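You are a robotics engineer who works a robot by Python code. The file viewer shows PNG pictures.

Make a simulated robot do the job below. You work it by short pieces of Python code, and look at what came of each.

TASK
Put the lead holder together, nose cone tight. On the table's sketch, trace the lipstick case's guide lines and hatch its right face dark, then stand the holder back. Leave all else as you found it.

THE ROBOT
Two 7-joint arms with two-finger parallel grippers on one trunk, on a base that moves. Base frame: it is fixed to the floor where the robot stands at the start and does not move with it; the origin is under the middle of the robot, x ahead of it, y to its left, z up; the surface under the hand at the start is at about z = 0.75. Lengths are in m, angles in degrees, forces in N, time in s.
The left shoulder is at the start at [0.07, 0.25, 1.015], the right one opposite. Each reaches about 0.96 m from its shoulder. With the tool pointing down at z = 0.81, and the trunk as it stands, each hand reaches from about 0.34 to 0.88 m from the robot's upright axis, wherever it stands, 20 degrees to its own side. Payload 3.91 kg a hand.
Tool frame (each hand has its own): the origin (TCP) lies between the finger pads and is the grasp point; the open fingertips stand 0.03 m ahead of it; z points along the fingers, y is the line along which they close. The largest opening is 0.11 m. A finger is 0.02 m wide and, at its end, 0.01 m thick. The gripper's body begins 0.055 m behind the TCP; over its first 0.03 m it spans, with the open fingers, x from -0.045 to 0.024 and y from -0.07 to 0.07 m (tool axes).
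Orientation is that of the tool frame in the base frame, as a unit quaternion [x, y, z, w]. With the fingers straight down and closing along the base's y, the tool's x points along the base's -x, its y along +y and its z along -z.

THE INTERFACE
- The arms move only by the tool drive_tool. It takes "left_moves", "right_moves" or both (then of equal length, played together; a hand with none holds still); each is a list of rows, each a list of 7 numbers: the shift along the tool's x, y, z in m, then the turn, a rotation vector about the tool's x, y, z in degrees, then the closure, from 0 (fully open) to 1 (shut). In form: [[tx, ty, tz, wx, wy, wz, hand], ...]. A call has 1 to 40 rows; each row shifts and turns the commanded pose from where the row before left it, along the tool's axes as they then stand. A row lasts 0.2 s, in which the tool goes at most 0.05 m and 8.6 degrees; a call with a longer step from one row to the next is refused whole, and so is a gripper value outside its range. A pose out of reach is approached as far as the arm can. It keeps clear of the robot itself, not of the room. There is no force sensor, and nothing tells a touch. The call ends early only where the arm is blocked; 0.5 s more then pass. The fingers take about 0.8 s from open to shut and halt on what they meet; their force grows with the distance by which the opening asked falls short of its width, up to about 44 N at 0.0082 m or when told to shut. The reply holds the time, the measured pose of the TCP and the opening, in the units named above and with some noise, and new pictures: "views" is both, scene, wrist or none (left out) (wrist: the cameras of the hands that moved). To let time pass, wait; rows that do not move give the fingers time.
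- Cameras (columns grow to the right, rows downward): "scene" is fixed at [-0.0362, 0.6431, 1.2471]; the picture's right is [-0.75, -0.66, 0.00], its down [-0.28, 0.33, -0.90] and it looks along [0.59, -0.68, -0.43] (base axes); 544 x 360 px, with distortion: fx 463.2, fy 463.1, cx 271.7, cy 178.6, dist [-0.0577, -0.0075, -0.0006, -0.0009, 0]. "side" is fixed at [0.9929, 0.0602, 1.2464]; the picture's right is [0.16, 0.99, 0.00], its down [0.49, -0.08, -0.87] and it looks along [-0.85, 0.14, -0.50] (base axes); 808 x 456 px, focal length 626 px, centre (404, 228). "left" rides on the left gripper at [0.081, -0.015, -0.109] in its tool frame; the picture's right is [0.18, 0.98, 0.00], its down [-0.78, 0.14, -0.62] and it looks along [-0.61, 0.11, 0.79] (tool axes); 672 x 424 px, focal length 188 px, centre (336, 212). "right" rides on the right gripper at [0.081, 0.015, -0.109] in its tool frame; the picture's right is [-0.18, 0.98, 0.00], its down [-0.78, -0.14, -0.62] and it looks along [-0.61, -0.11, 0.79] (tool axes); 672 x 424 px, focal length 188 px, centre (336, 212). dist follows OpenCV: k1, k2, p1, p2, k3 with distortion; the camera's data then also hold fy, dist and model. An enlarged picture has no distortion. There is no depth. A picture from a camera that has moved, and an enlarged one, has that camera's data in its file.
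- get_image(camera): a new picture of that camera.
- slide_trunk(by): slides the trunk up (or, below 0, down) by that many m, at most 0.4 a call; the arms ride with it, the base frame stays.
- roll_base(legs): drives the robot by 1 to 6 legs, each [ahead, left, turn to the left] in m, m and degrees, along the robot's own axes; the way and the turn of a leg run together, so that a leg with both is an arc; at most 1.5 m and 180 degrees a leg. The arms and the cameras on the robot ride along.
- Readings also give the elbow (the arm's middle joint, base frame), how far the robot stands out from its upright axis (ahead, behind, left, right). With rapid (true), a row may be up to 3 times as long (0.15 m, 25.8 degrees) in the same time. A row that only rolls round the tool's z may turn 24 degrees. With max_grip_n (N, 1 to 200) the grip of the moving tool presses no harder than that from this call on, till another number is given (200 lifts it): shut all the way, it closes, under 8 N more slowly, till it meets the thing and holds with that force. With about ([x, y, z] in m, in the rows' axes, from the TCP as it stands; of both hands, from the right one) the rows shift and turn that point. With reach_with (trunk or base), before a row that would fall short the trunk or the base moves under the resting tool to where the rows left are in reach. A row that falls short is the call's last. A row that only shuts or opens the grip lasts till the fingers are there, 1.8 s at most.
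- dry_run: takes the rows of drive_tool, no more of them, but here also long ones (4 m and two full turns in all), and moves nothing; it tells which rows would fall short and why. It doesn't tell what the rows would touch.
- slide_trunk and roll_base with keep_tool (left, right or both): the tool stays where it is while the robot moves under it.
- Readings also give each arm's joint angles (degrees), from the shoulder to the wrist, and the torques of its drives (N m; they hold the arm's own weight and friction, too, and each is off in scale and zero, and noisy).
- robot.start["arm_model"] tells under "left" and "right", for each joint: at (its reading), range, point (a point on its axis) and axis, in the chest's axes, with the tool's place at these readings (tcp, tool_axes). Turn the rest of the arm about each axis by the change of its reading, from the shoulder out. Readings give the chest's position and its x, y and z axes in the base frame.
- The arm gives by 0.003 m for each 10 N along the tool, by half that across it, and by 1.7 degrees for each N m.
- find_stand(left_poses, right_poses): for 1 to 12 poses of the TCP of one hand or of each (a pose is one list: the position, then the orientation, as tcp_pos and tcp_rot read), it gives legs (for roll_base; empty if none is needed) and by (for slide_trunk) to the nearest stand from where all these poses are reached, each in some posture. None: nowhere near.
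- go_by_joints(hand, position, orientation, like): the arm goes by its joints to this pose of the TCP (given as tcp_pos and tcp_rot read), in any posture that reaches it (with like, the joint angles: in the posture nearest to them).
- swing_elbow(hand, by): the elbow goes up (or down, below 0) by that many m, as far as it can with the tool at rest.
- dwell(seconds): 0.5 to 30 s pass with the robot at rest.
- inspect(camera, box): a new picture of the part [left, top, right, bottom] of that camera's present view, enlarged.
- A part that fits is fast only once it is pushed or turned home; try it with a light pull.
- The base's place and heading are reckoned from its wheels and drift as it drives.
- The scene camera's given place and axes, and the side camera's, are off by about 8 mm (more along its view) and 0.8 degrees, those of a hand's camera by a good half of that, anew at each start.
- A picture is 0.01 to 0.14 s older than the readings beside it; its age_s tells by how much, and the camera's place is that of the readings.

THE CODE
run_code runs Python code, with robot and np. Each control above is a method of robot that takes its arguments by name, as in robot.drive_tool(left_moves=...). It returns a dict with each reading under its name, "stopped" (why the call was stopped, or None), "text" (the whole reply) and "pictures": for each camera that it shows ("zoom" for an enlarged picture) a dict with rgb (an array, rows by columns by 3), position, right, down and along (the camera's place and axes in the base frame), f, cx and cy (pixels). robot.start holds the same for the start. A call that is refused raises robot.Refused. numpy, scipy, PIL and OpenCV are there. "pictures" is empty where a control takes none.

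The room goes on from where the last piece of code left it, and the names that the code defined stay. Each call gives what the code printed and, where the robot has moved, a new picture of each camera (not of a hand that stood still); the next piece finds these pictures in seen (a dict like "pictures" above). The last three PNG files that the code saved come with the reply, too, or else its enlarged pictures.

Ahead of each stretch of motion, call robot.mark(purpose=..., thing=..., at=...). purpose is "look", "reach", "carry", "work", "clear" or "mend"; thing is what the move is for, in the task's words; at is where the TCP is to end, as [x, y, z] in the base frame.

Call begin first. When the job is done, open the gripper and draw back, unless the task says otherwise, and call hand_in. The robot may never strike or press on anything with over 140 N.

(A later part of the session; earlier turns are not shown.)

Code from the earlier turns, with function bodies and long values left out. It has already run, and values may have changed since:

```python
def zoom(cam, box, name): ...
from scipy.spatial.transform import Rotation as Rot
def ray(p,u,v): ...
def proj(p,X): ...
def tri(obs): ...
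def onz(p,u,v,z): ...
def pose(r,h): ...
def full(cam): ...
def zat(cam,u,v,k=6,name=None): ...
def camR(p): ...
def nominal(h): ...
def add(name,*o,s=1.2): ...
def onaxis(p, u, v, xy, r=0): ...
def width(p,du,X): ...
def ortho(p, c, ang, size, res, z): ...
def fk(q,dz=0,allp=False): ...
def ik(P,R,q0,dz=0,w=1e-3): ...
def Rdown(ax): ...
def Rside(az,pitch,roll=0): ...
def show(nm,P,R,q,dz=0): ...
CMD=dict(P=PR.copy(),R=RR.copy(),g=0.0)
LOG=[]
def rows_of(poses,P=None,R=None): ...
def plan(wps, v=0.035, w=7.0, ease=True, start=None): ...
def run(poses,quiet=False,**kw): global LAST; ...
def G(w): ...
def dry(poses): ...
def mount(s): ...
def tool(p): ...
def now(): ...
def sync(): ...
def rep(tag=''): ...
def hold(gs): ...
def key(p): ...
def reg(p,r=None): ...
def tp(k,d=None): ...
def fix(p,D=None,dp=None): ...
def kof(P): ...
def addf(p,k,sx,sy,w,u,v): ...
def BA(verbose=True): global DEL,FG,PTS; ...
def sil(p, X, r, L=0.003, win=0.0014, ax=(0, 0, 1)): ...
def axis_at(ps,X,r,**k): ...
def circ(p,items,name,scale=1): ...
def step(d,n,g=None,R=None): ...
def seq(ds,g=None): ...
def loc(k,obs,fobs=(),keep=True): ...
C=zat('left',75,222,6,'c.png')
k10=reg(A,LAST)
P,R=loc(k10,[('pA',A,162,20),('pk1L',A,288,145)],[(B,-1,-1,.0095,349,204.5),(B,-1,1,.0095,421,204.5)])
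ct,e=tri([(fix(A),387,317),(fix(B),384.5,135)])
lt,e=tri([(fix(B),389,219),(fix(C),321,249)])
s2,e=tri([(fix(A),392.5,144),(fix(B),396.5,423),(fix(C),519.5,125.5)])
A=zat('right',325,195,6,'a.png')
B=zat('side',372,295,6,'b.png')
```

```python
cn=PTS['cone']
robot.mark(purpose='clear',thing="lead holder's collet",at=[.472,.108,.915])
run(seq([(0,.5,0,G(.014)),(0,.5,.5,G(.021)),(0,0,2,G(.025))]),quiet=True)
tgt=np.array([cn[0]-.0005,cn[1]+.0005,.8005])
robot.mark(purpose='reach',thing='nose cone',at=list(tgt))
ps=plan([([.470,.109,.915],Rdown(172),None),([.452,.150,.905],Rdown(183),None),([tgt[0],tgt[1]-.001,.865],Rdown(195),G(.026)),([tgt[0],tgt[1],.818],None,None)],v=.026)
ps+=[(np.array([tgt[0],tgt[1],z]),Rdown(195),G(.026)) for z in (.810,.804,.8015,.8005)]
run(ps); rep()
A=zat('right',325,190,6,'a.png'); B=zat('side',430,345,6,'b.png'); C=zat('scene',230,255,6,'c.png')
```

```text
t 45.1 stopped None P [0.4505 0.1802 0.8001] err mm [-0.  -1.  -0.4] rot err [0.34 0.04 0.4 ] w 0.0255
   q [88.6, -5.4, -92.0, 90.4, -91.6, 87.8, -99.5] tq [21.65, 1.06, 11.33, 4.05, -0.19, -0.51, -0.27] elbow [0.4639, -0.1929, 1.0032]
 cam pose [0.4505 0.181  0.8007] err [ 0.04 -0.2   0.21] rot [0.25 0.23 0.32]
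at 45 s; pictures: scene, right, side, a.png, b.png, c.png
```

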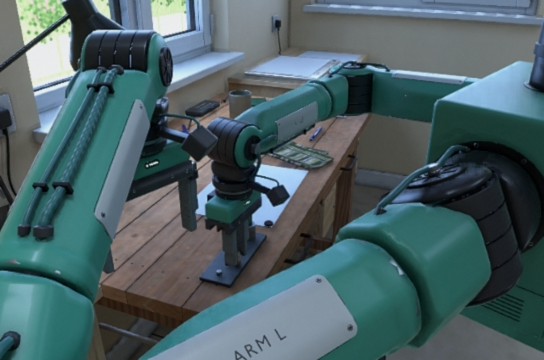

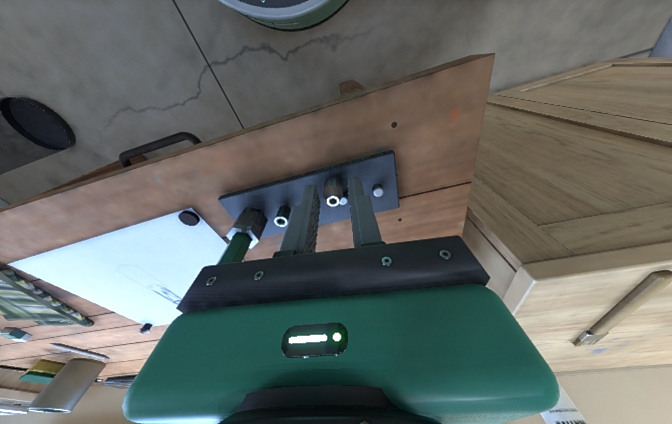

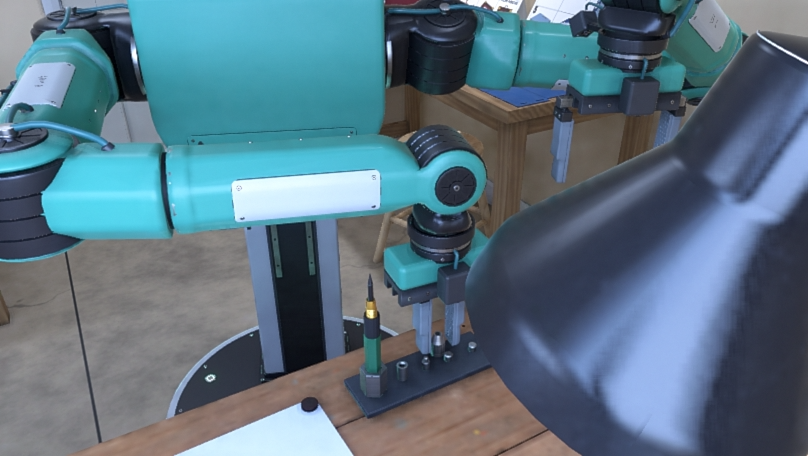

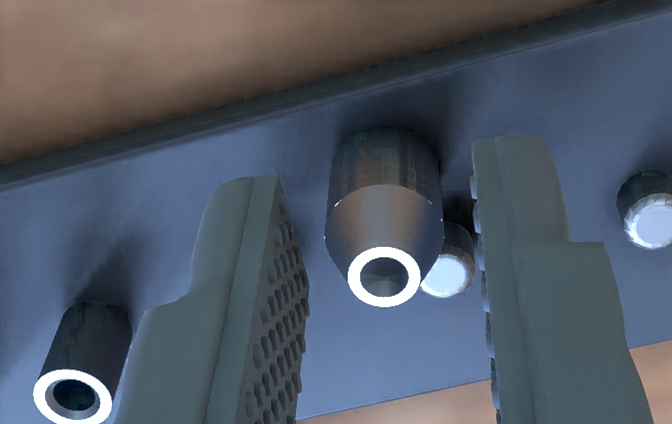

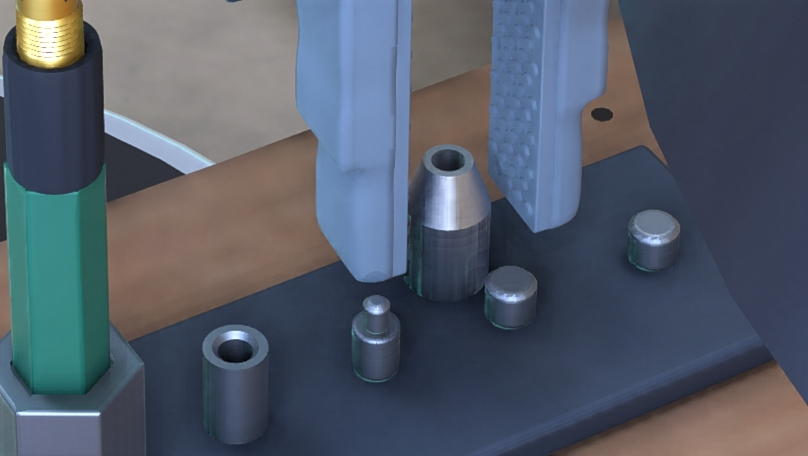

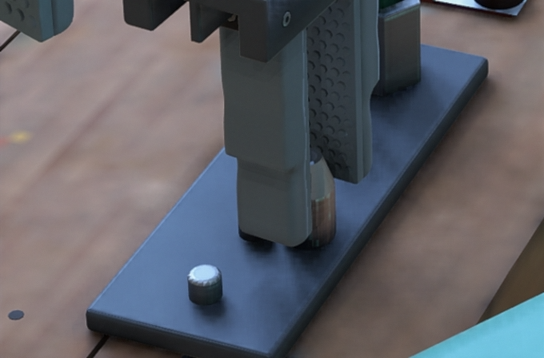

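```python
k11=reg(A,LAST)
P,R=loc(k11,[('cone',A,384,277),('leadsock',A,72.5,397)],[(B,-1,-1,.0255,406,273),(B,-1,1,.0255,534,232),(A,1,1,.0255,472,142),(A,1,-1,.0255,278,176)])
add('peg2',(A,443.5,275),s=2);add('peg3',(A,652,221),s=2)
BA()
P,R=tp(k11);print('cone top in tool',R.T@(PTS['cone']-P),'cone mid',R.T@(PTS['cone']-[0,0,.013]-P),'peg2',R.T@(PTS['peg2']-P),'tilt',np.degrees(Rot.from_matrix(R@Rdown(195).T).as_rotvec()))
```

```text
res [ 0.3  0.6  0.8  1.9 -0.1 -0.6 -0.1  0.1  0.6  2.2  0.9  1.2  0.8  0.6  0.7 -0.6 -0.4  1.3]
true [0.4509 0.1809 0.8007] minus cmd [ 0.42 -0.31  0.24] rot [0.22 0.09 0.52]
pk1L side [-2.1481  0.0446]
pk1R scene [-2.5408  0.05  ]
peg1 right [-2.1447 -0.0767]
pk1L right [ 2.9114 -0.1775]
peg3 right [4.5037 2.4204]
finger side -1 -1 [-1.6456  2.2822]
finger scene 1 -1 [-0.8275  2.5879]
left [0.3766 0.392  0.9634] [-0.2   0.24 -0.39] [ 0.08  0.03 -0.03]
right [0.433  0.2236 0.7957] [-0.12  0.13 -0.06] [0.   0.01 0.01]
right [0.433  0.224  0.7918] [-0.01  0.18  0.77] [0.   0.01 0.01]
right [0.451  0.1807 0.8005] [0.44 0.06 0.08] [ 0.01 -0.02  0.02]
right [0.4949 0.102  0.9446] [-0.03 -0.14 -0.43] [0.06 0.04 0.01]
right [0.486  0.1359 0.831 ] [0.63 0.46 0.71] [-0.03  0.   -0.  ]
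right [0.4862 0.1675 0.8081] [ 0.09 -0.69 -0.12] [-0.    0.02 -0.02]
right [0.4884 0.1643 0.8349] [ 0.01 -0.24 -0.56] [-0.02  0.03  0.04]
right [ 0.5767 -0.0251  0.9923] [-0.92 -0.17  0.32] [-0.01  0.02 -0.02]
side [ 0.8653  2.6059 -0.6486] [ 0.0388 -0.711  -0.2565]
scene [  6.6605  -0.322  -12.6817] [ 0.1141 -0.4398 -0.4428]
left [-1.9903 -1.2251  3.3577] [0.3644 0.1368 0.1907]
right [ 1.5822 -2.4627 -0.4006] [0.2355 0.1906 0.0546]
finger [0.0096 0.0009 0.0299]
collet [0.4342 0.2239 0.7671]
cone [0.4509 0.1804 0.7857]
dot1 [0.3987 0.2241 0.7498]
leadsock [0.4847 0.1347 0.7755]
leadtip [0.4849 0.1345 0.8259]
magnet [0.5068 0.0327 0.7563]
pA [0.4943 0.0377 0.7515]
pB [ 0.6101 -0.2353  0.7519]
peg1 [0.4741 0.1626 0.7735]
peg2 [0.4633 0.1906 0.7657]
peg3 [0.4517 0.2213 0.7655]
pk1L [0.5393 0.0574 0.75  ]
pk1R [ 0.6443 -0.2211  0.7519]
pk2R [ 0.744  -0.1797  0.7515]
pk3R [ 0.7908 -0.1605  0.7519]
sleeve [0.488  0.1658 0.7834]
stem [0.4972 0.102  0.8668]
cone top in tool [ 0.0002 -0.0003  0.0147] cone mid [ 0.0001 -0.0003  0.0277] peg2 [-0.0145  0.0061  0.0349] tilt [0.3038 0.1126 0.3843]
at 45 s; pictures: none, as the robot has not moved
```

```python
Pn=CMD['P']+CMD['R']@np.array([.0001,-.0003,.0023])
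run([(Pn,CMD['R'],G(.0225)),(Pn,CMD['R'],G(.019)),(Pn,CMD['R'],G(.0155)),(Pn,CMD['R'],G(.010)),(Pn,CMD['R'],1.0)],max_grip_n=200); rep()
A=zat('right',325,190,6,'a.png'); B=zat('side',430,345,6,'b.png')
```

```text
t 46.6 stopped None P [0.4511 0.1806 0.7978] err mm [ 0.6 -0.3 -0.4] rot err [0.07 0.36 0.4 ] w 0.016
   q [88.4, -5.5, -92.2, 90.2, -91.5, 87.8, -99.6] tq [21.6, 1.03, 11.47, 3.88, -0.14, -0.42, -0.33] elbow [0.4633, -0.1933, 1.0013]
 cam pose [0.4508 0.1817 0.7984] err [0.35 0.78 0.22] rot [0.09 0.28 0.44]
at 47 s; pictures: scene, right, side, a.png, b.png
```

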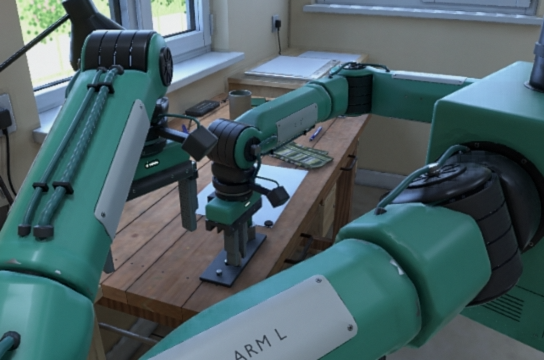

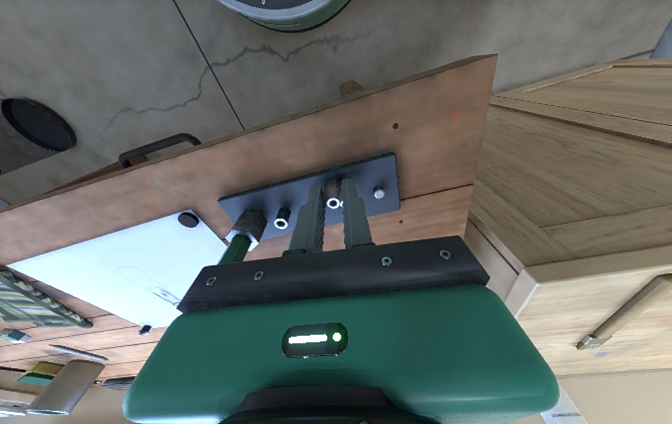

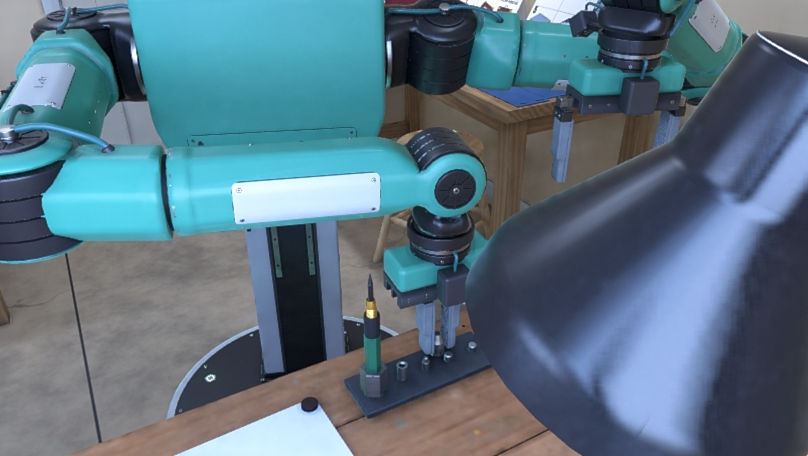

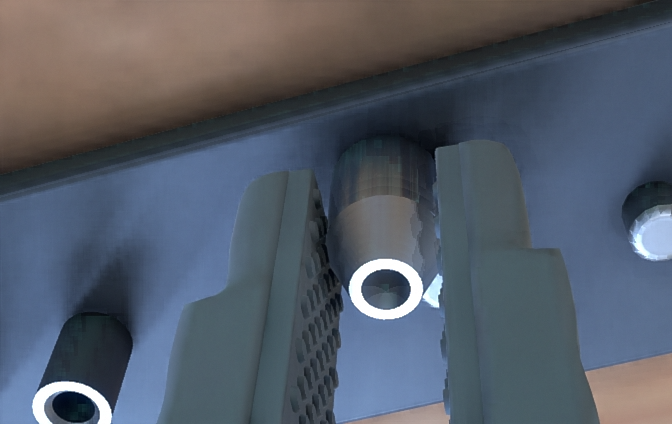

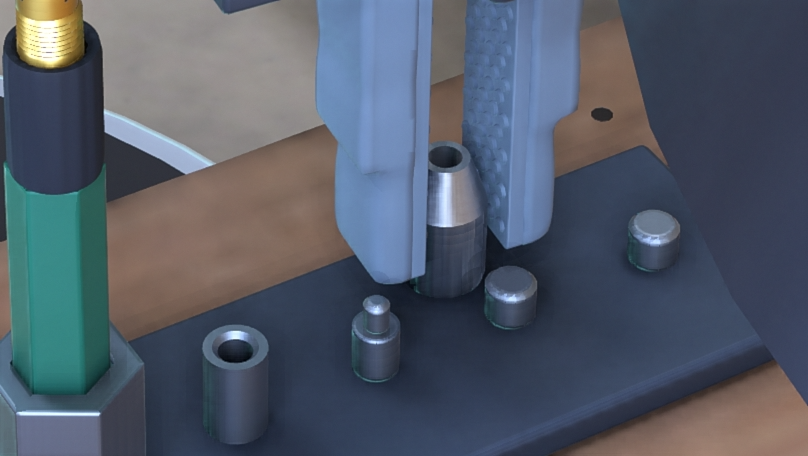

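```python
st=PTS['stem']
c=CMD['P'];tx,ty=st[0]-.0005,st[1]+.0008
ps=plan([([c[0],c[1],.83],Rdown(197),None),([c[0]+.006,c[1]-.010,.925],Rdown(222),None),([tx-.012,ty+.02,.964],Rdown(243),None),([tx,ty,.962],Rdown(251),None)],v=.032,w=7.5)
ps+=[(np.array([tx,ty,z]),ps[-1][1],1.0) for z in (.958,.955,.954)]
test=ps+[(np.array([tx,ty,.91]),Rdown(251),1.0)]+[(np.array([tx,ty,.905]),Rdown(251-a),1.0) for a in (80,160,240,325)]
dry(test)
```

```text
every row is in reach
at 47 s; pictures: scene, side
```

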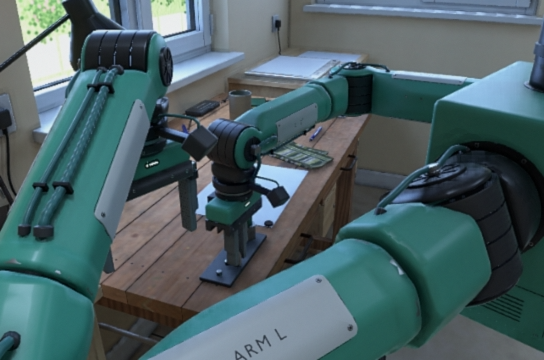

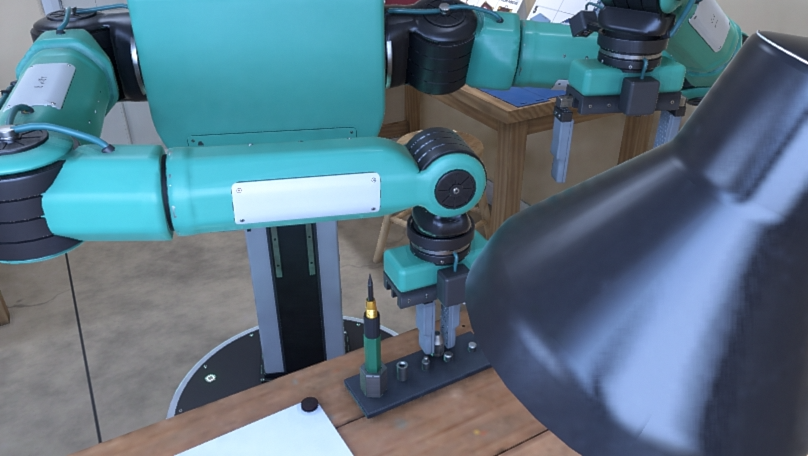

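```python
robot.mark(purpose='carry',thing='nose cone',at=[st[0],st[1],.906])
run(ps); rep()
A=zat('right',325,178,6,'a.png'); B=zat('side',372,275,6,'b.png'); C=zat('left',75,222,6,'c.png')
```

```text
t 49.7 stopped None P [0.4981 0.1019 0.9535] err mm [ 1.4 -0.9 -0.5] rot err [-0.04  0.25  0.04] w 0.016
   q [97.4, 4.5, -79.0, 91.6, -82.1, 101.1, -162.5] tq [22.68, 2.44, 11.07, 2.71, -0.21, -0.45, -0.34] elbow [0.4676, -0.2595, 1.0702]
 cam pose [0.4969 0.1018 0.9531] err [ 0.17 -1.03 -0.91] rot [-0.    0.29  0.04]
at 50 s; pictures: scene, right, side, a.png, b.png, c.png
```

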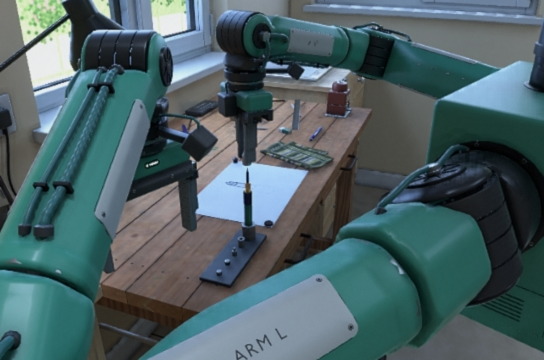

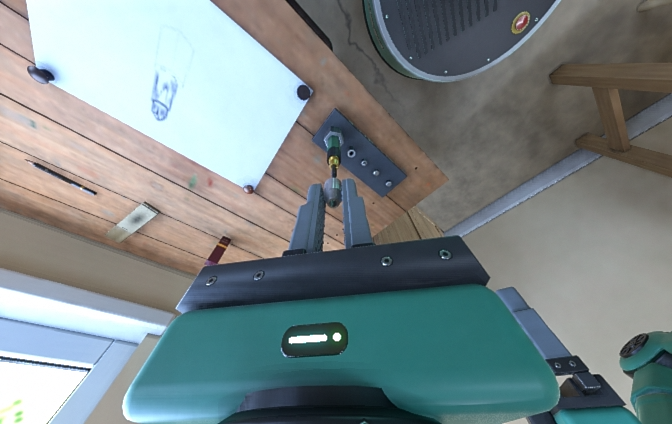

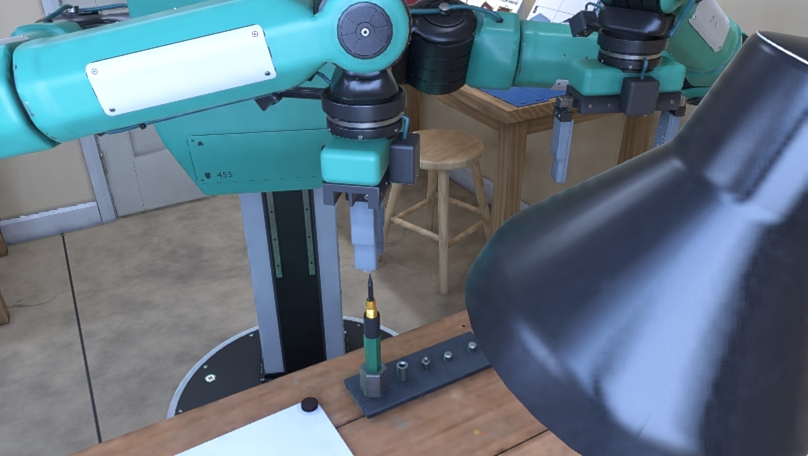

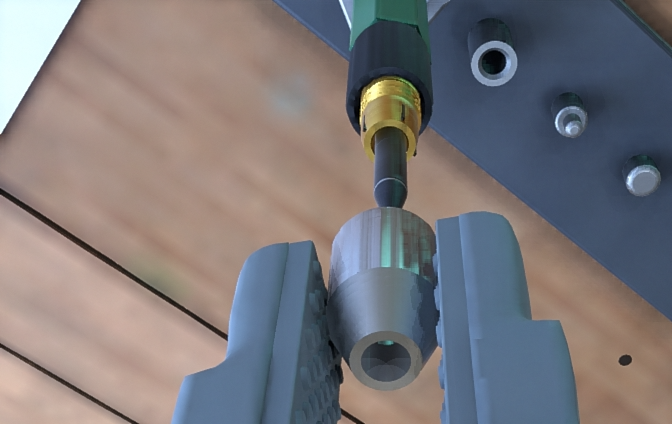

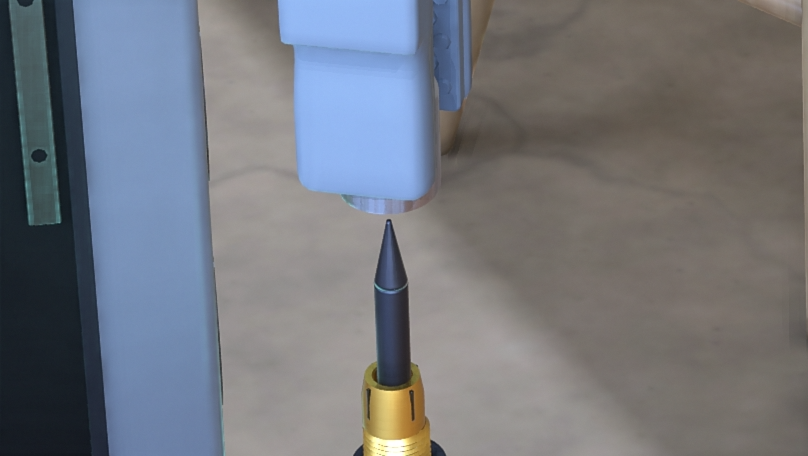

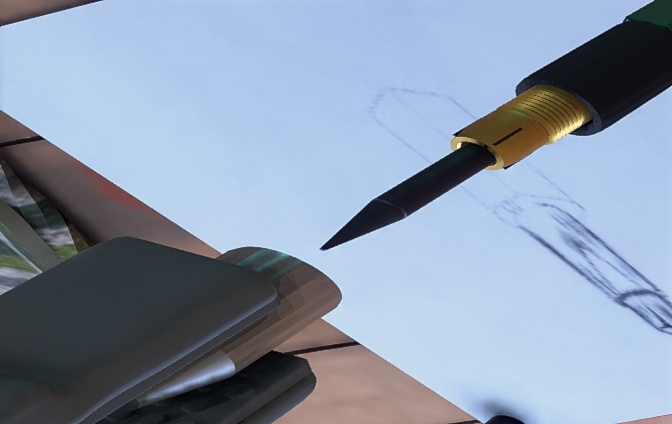

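```python
k12=reg(A,LAST)
P,R=loc(k12,[('leadsock',A,493.5,64),('peg2',A,643.5,182),('peg1',A,574,130)],[(A,1,1,.016,437,219),(A,1,-1,.016,311,240),(B,-1,1,.016,460,109)])
N,b0=axis_at([A,C],[*st[:2],.888],.00265)
N,b1=axis_at([A,C],[*st[:2],.917],.0083)
print((b1-b0)*1000)
print('cone top',R.T@(onz(fix(A),386,360,P[2]-.0124)-P))
SK1=zat('right',172,55,6,'a.png'); SK2=zat('right',165,95,6,'b.png'); SK3=zat('right',285,110,6,'c.png');SK4=zat('right',56,70,6)
```

```text
res [ 0.1  0.   0.3  0.  -0.5  0.5  0.3  0.8  0.2  0.5 -1.1  0.4  0.1  0.2 -0.3  0.6 -0.3 -0.2]
true [0.4975 0.1019 0.9532] minus cmd [ 0.84 -0.85 -0.84] rot [0.05 0.23 0.02]
     right z 0.888 n [ 0.87 -0.5 ] mid -0.38 dia 5.34
     left z 0.888 n [-0.81 -0.59] mid -0.18 dia 5.38
     right z 0.917 n [ 0.87 -0.5 ] mid 1.22 dia 16.96
     left z 0.917 n [-0.81 -0.59] mid -1.03 dia 16.54
[ 1.6  -0.85]
cone top [-0.0002 -0.      0.0124]
at 50 s; pictures: a.png, b.png, c.png
```

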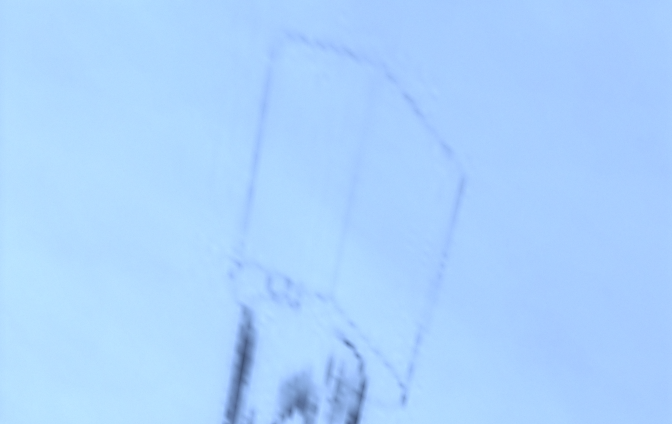

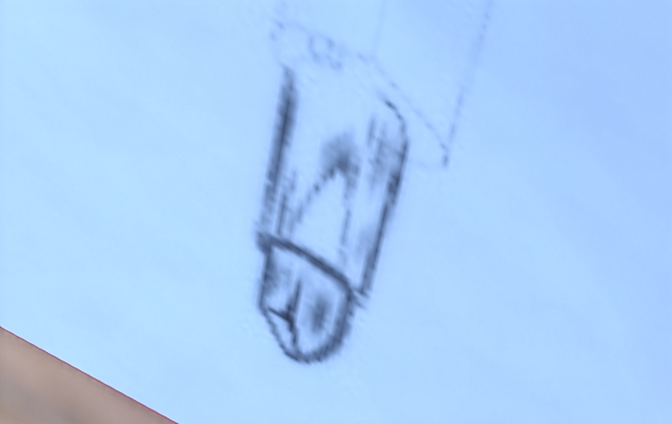

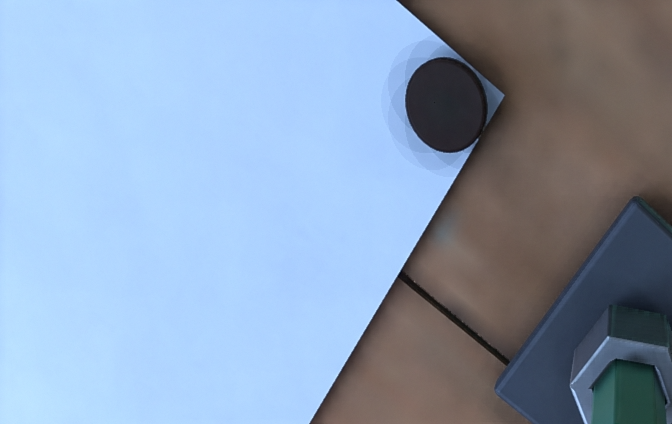

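```python
run(seq([(-1.0,.1,-3),(0,0,-6),(0,0,-7),(0,0,-6),(0,0,-5),(0,0,-4),(0,0,-3),(0,0,-2.5),(0,0,-2)])); rep()
A=zat('right',325,185,6,'a.png'); B=zat('side',372,295,6,'b.png'); C=zat('left',95,210,6,'c.png')
```

```text
t 51.8 stopped None P [0.4982 0.102  0.9144] err mm [ 2.5 -0.9 -1.1] rot err [-0.04  0.25  0.04] w 0.016
   q [94.4, 5.0, -81.4, 93.4, -84.9, 98.5, -162.0] tq [22.94, 2.12, 11.23, 3.27, -0.21, -0.5, -0.34] elbow [0.4671, -0.2636, 1.0481]
 cam pose [0.498  0.1016 0.9145] err [ 2.27 -1.3  -0.96] rot [-0.02  0.19  0.12]
at 52 s; pictures: scene, right, side, a.png, b.png, c.png
```

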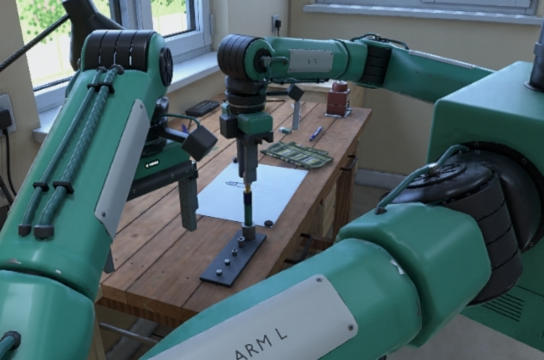

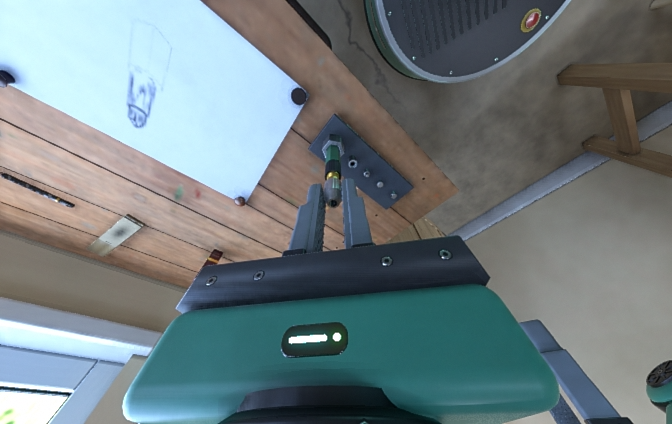

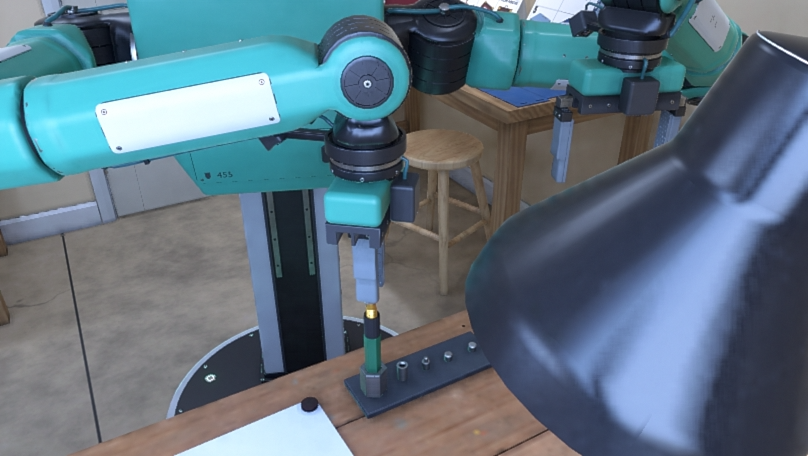

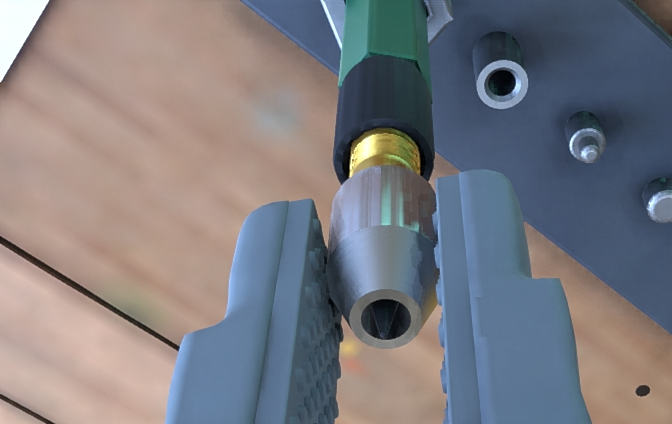

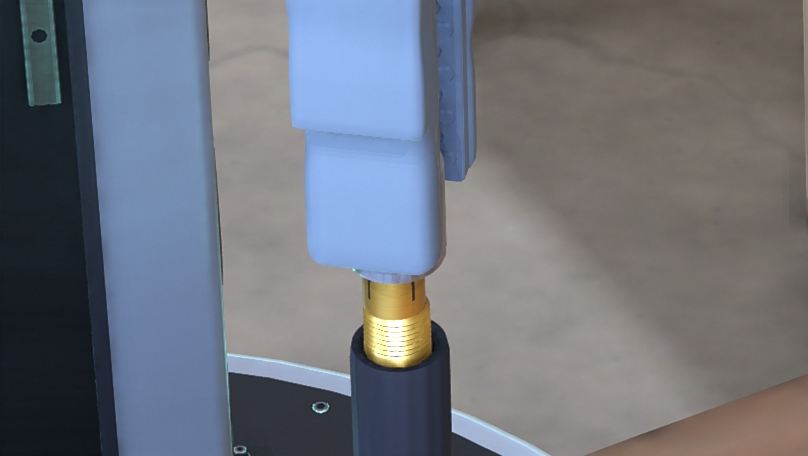

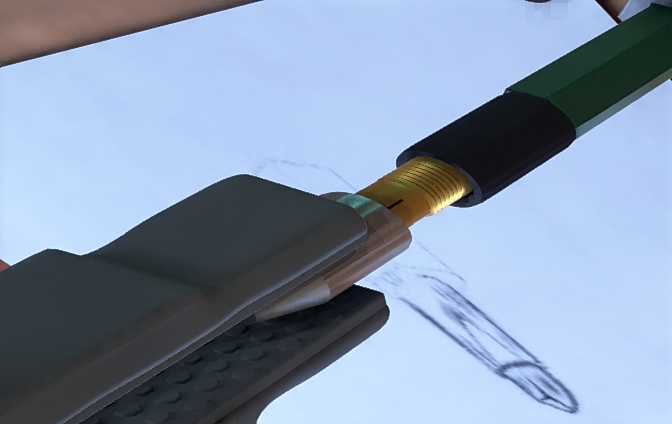

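```python
SK5=zat('right',148,62,6);SK6=zat('right',145,100,6);A13=A;k13=reg(A,LAST)
def Fz(r,b=(22.8,11.25)): tq=r['right_joint torques']; return ((b[0]-tq[0])/.43+(b[1]-tq[2])/.31)/2
r=run(seq([(-.7,0,-2),(0,0,-2),(0,0,-1.5)]));print(Fz(r))
for i in range(4):
    if Fz(r)>2: break
    r=run(seq([(0,0,-1),(0,0,-1)]));print(Fz(r))
rep()
A=zat('right',325,185,6,'a.png'); B=zat('side',372,295,6,'b.png'); C=zat('left',95,210,6,'c.png')
```

```text
t 52.7 stopped None P [0.4955 0.1005 0.9096] err mm [ 0.5 -2.4 -0.4] rot err [-0.04  0.25  0.04] w 0.016
   q [94.0, 5.1, -81.7, 93.9, -85.3, 98.2, -161.7] tq [22.58, 2.78, 11.31, 3.58, -0.2, -0.51, -0.3] elbow [0.4691, -0.2635, 1.0487]
0.15903975993998698
t 53.4 stopped None P [0.4952 0.102  0.9069] err mm [ 0.2 -0.9 -1.1] rot err [-0.04  0.25  0.04] w 0.016
   q [93.8, 5.2, -81.9, 94.0, -85.5, 98.0, -161.6] tq [22.63, 2.88, 11.27, 3.51, -0.19, -0.5, -0.28] elbow [0.4688, -0.2674, 1.045]
0.16541635408852481
t 53.9 stopped None P [0.4956 0.1014 0.9051] err mm [ 0.6 -1.5 -0.9] rot err [-0.04  0.25  0.04] w 0.016
   q [93.7, 5.1, -81.9, 94.0, -85.6, 98.0, -161.7] tq [22.59, 1.84, 11.07, 3.19, -0.25, -0.54, -0.34] elbow [0.4666, -0.2624, 1.0444]
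0.5345086271567897
t 54.5 stopped None P [0.4958 0.1029 0.9043] err mm [0.8 0.  0.3] rot err [-0.04  0.25  0.04] w 0.016
   q [93.6, 5.0, -82.1, 93.9, -85.7, 97.9, -161.6] tq [22.53, 2.88, 11.1, 3.17, -0.24, -0.52, -0.33] elbow [0.4707, -0.2663, 1.0439]
0.5558889722430609
t 55.2 stopped None P [0.496  0.1028 0.9015] err mm [ 1.  -0.1 -0.5] rot err [-0.04  0.25  0.04] w 0.016
   q [93.4, 5.1, -82.3, 94.0, -86.0, 97.7, -161.6] tq [23.47, 1.97, 11.44, 3.71, -0.07, -0.59, -0.26] elbow [0.4696, -0.2655, 1.0427]
-1.0855213803450834
 cam pose [0.4954 0.1032 0.9014] err [ 0.39  0.36 -0.63] rot [0.03 0.1  0.07]
at 55 s; pictures: scene, right, side, a.png, b.png, c.png
```

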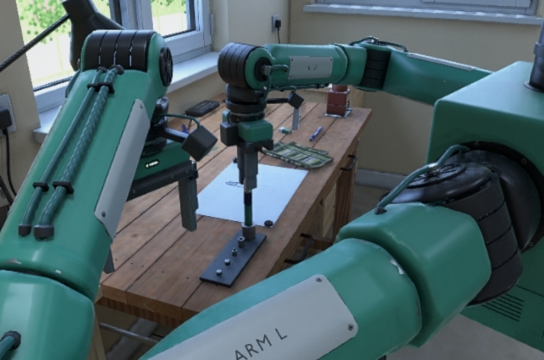

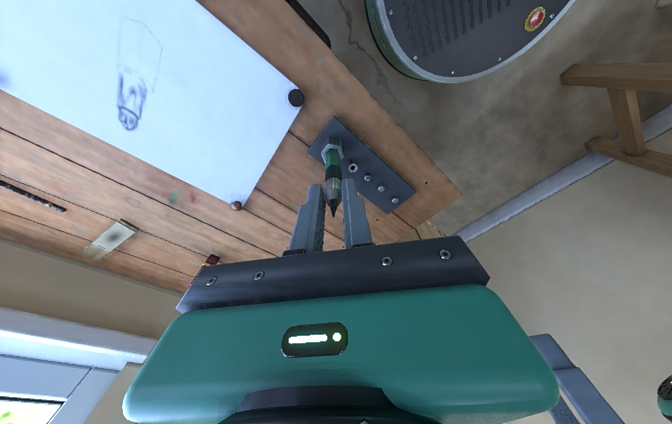

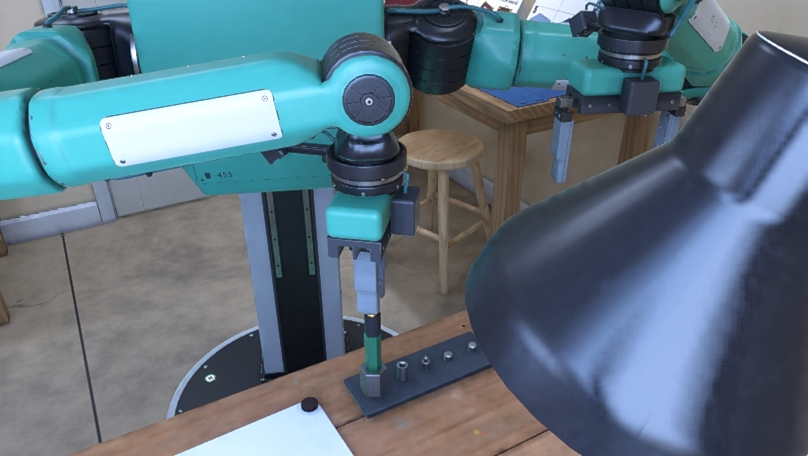

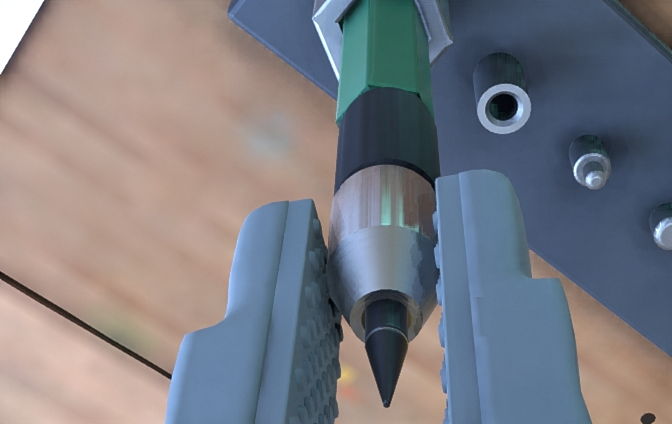

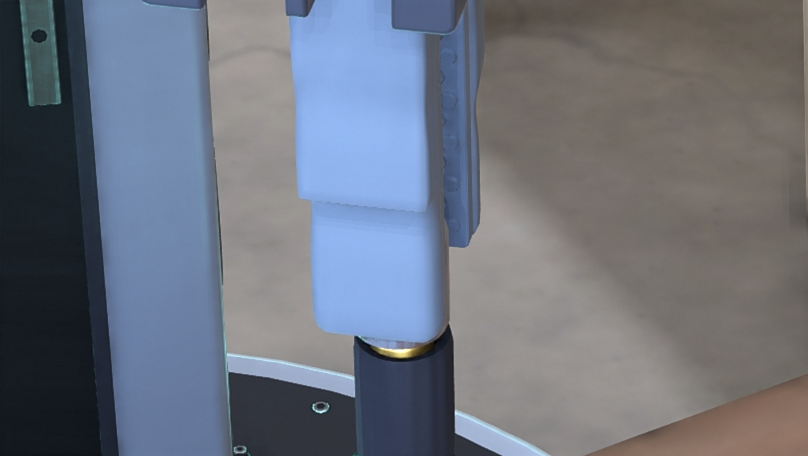

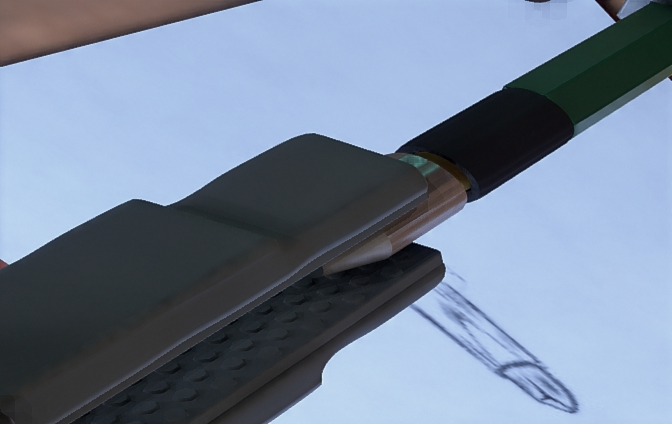

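```python
B0=B
robot.mark(purpose='work',thing='nose cone',at=[st[0],st[1],.899])
r=run(seq([(.3,-.3,-.8),(0,0,-.7)]));print(Fz(r))
rep()
B=zat('side',372,295,6,'b.png'); zoom('side',[355,300,391,322],'a.png');
```

```text
t 55.7 stopped None P [0.4962 0.1029 0.9011] err mm [0.9 0.3 0.6] rot err [0.05 0.32 0.2 ] w 0.016
   q [93.4, 5.0, -82.3, 93.9, -86.0, 97.7, -161.7] tq [22.82, 1.57, 11.08, 3.57, -0.17, -0.58, -0.29] elbow [0.469, -0.2632, 1.0399]
0.2509377344336088
 cam pose [0.4956 0.1033 0.9009] err [0.25 0.74 0.4 ] rot [0.01 0.16 0.09]
at 56 s; pictures: scene, side, b.png, a.png
```

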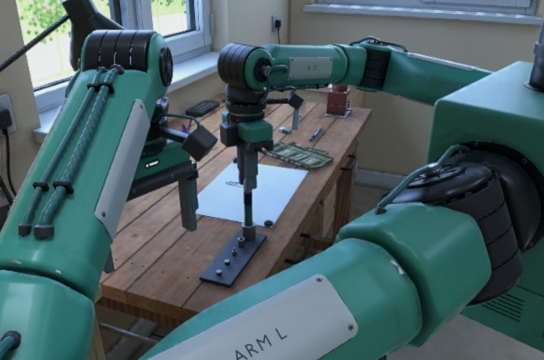

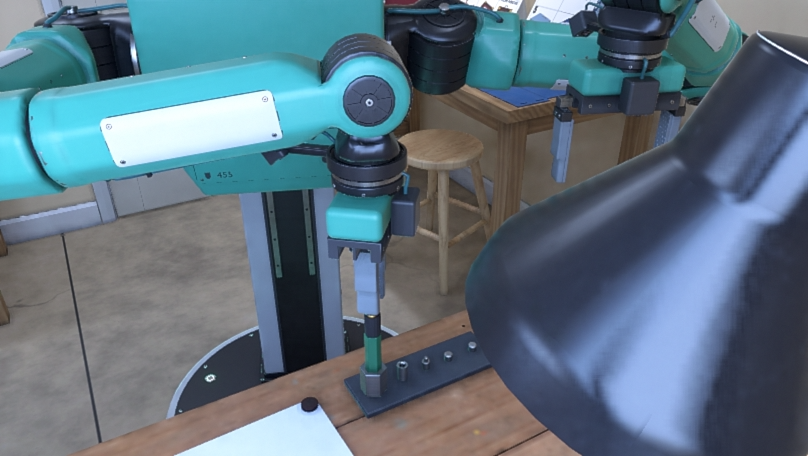

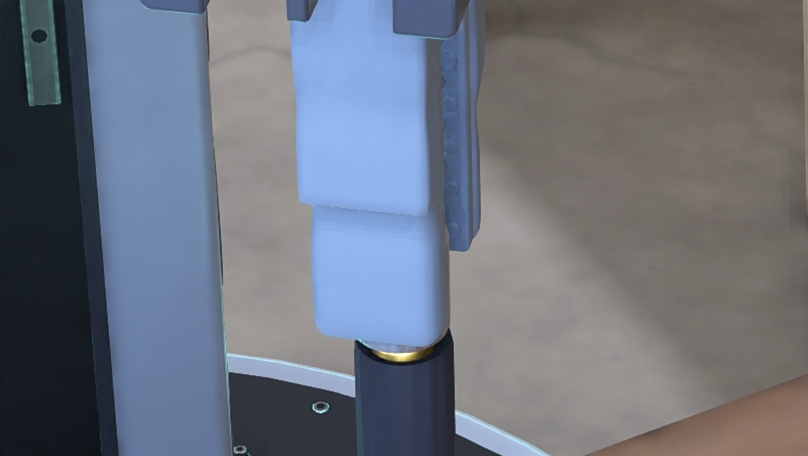

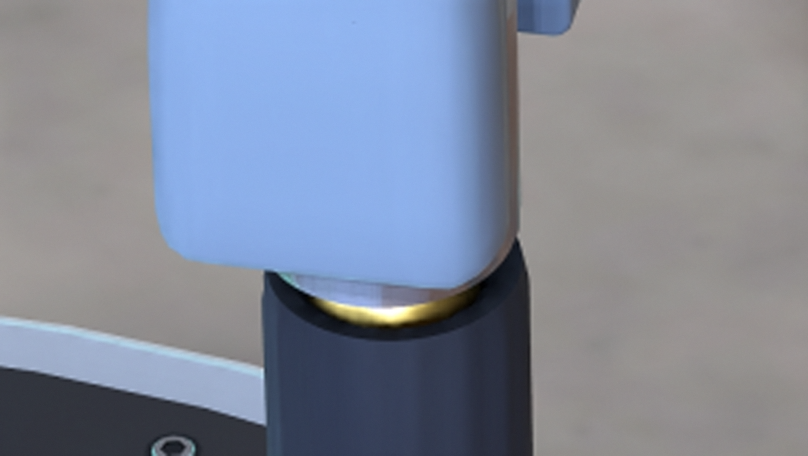

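```python
def rolls(angs,g=None,dz=0):
    R=CMD['R'];out=[];P=CMD['P'];g=CMD['g'] if g is None else g
    for a in angs:
        R=R@Rot.from_euler('z',a,degrees=True).as_matrix();out.append((P,R,g))
    return out
def runrows(rows,**kw):
    # rows given directly in tool axes
    global LAST
    LAST=r=robot.drive_tool(right_moves=[[float(v) for v in x] for x in rows],**kw)
    for x in rows:
        CMD['P']=CMD['P']+CMD['R']@np.array(x[:3]);CMD['R']=CMD['R']@Rot.from_rotvec(np.radians(x[3:6])).as_matrix();CMD['g']=x[6]
    P,R=pose(r,'right');LOG.append((dict(CMD),r))
    print('t',r['time_s'],'stopped',r['stopped'],'P',P,'err mm',((P-CMD['P'])*1000).round(1),'rot err',np.degrees(Rot.from_matrix(R@CMD['R'].T).as_rotvec()).round(2),'w',r['right_gripper_width'])
    print('   q',r['right_joint angles'],'tq',r['right_joint torques'],'Fz %.1f'%Fz(r))
    if r['stopped']: print(r['text']); raise RuntimeError('stopped')
    return r
def rr(angs,g=1.0): return [[0,0,0,0,0,a,g] for a in angs]
d=CMD['R'].T@np.array([.0006,-.0005,-.0022])
runrows([[*d,0,0,0,1.0]]+rr([10,20,22,22,22,22,20,12]))
rep()
A=zat('right',325,185,6,'a.png'); B=zat('side',372,295,6,'b.png'); C=zat('left',95,210,6,'c.png')
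```

```text
t 57.9 stopped None P [0.4957 0.1016 0.9006] err mm [-0.2 -0.5  2.3] rot err [ 0.27 -0.22  0.61] w 0.016
   q [97.2, 5.7, -86.7, 94.4, -83.0, 93.1, -12.3] tq [20.11, 2.73, 9.71, 3.58, 0.06, -0.6, -0.25] Fz 5.6
 cam pose [0.4952 0.1025 0.9003] err [-0.74  0.4   2.03] rot [ 0.2  -0.21  0.35]
at 58 s; pictures: scene, right, side, a.png, b.png, c.png
```

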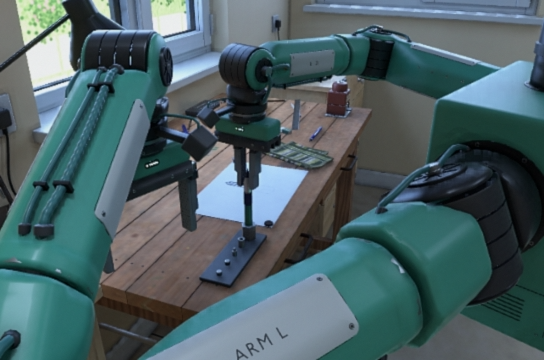

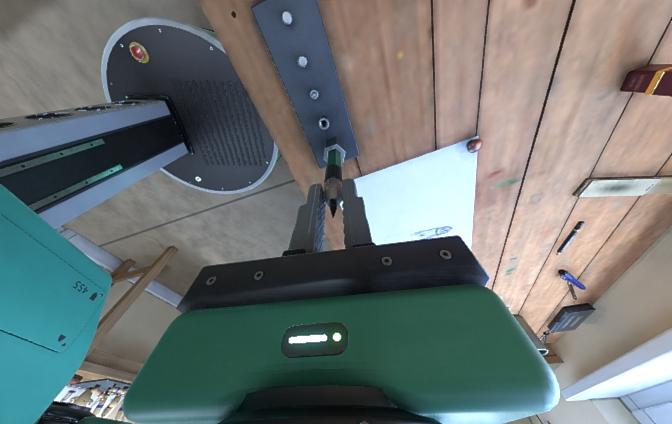

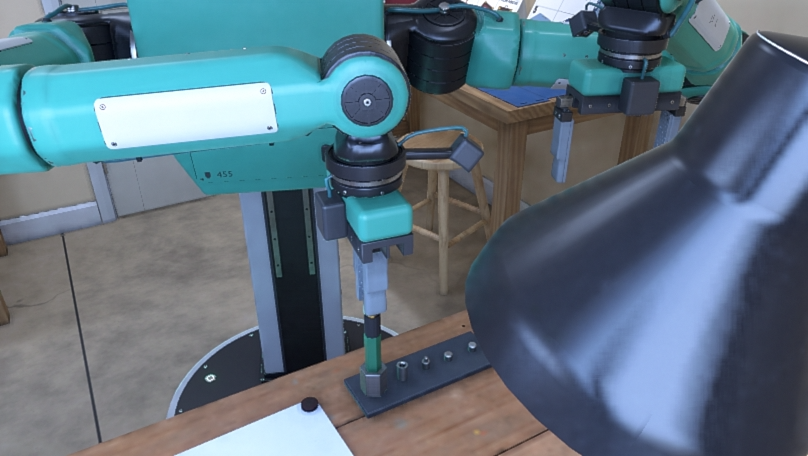

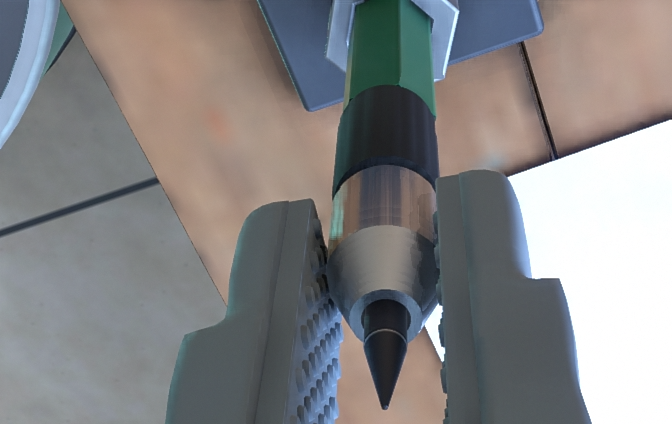

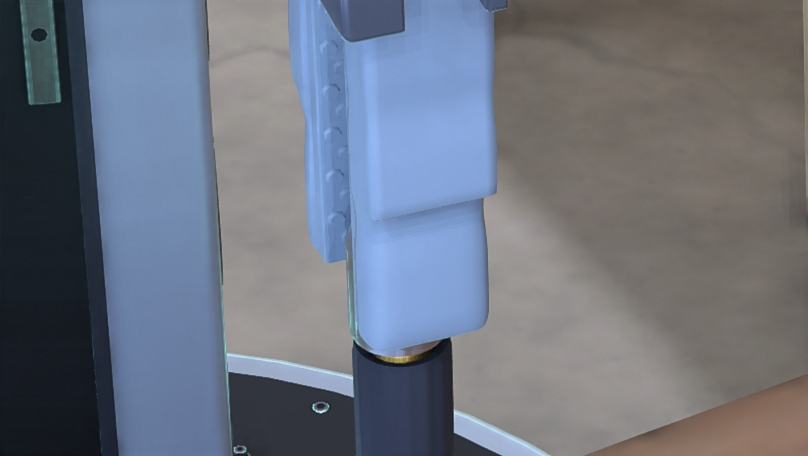

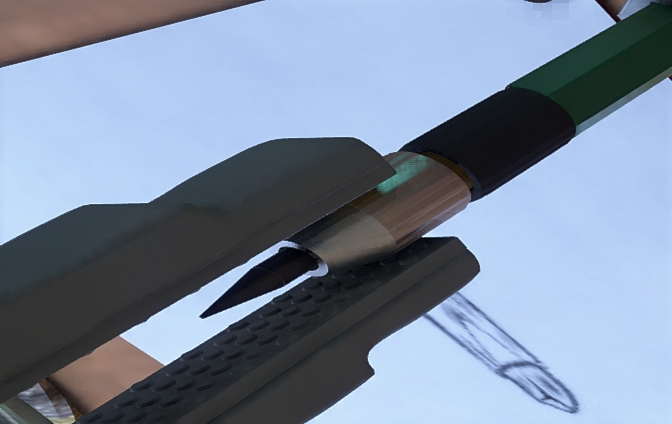

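```python
d=CMD['R'].T@np.array([.0010,0,0])
runrows([[*d,0,0,7,1.0]]+rr([18,22,22,22,12]))
runrows(rr([12,20,20,14,8]))
rep()
A=zat('right',325,185,6,'a.png'); B=zat('side',372,295,6,'b.png'); SK7=zat('right',490,40,6,'c.png')
```

```text
t 59.5 stopped None P [0.496  0.1014 0.9003] err mm [-0.9 -0.7  2. ] rot err [-0.   -0.11  0.51] w 0.016
   q [100.9, 5.7, -90.7, 94.2, -79.6, 89.4, 89.9] tq [21.43, 3.28, 10.13, 3.06, -0.04, -0.59, -0.25] Fz 3.4
t 61.1 stopped None P [0.497  0.1023 0.9006] err mm [0.1 0.2 2.3] rot err [0.21 0.27 0.38] w 0.016
   q [105.8, 5.4, -95.8, 93.8, -74.5, 84.7, 162.5] tq [20.85, 4.02, 10.19, 1.55, -0.46, -0.68, -0.3] Fz 4.0
 cam pose [0.4969 0.1016 0.8993] err [-0.01 -0.53  1.03] rot [0.14 0.26 0.33]
at 61 s; pictures: scene, right, side, a.png, b.png, c.png
```

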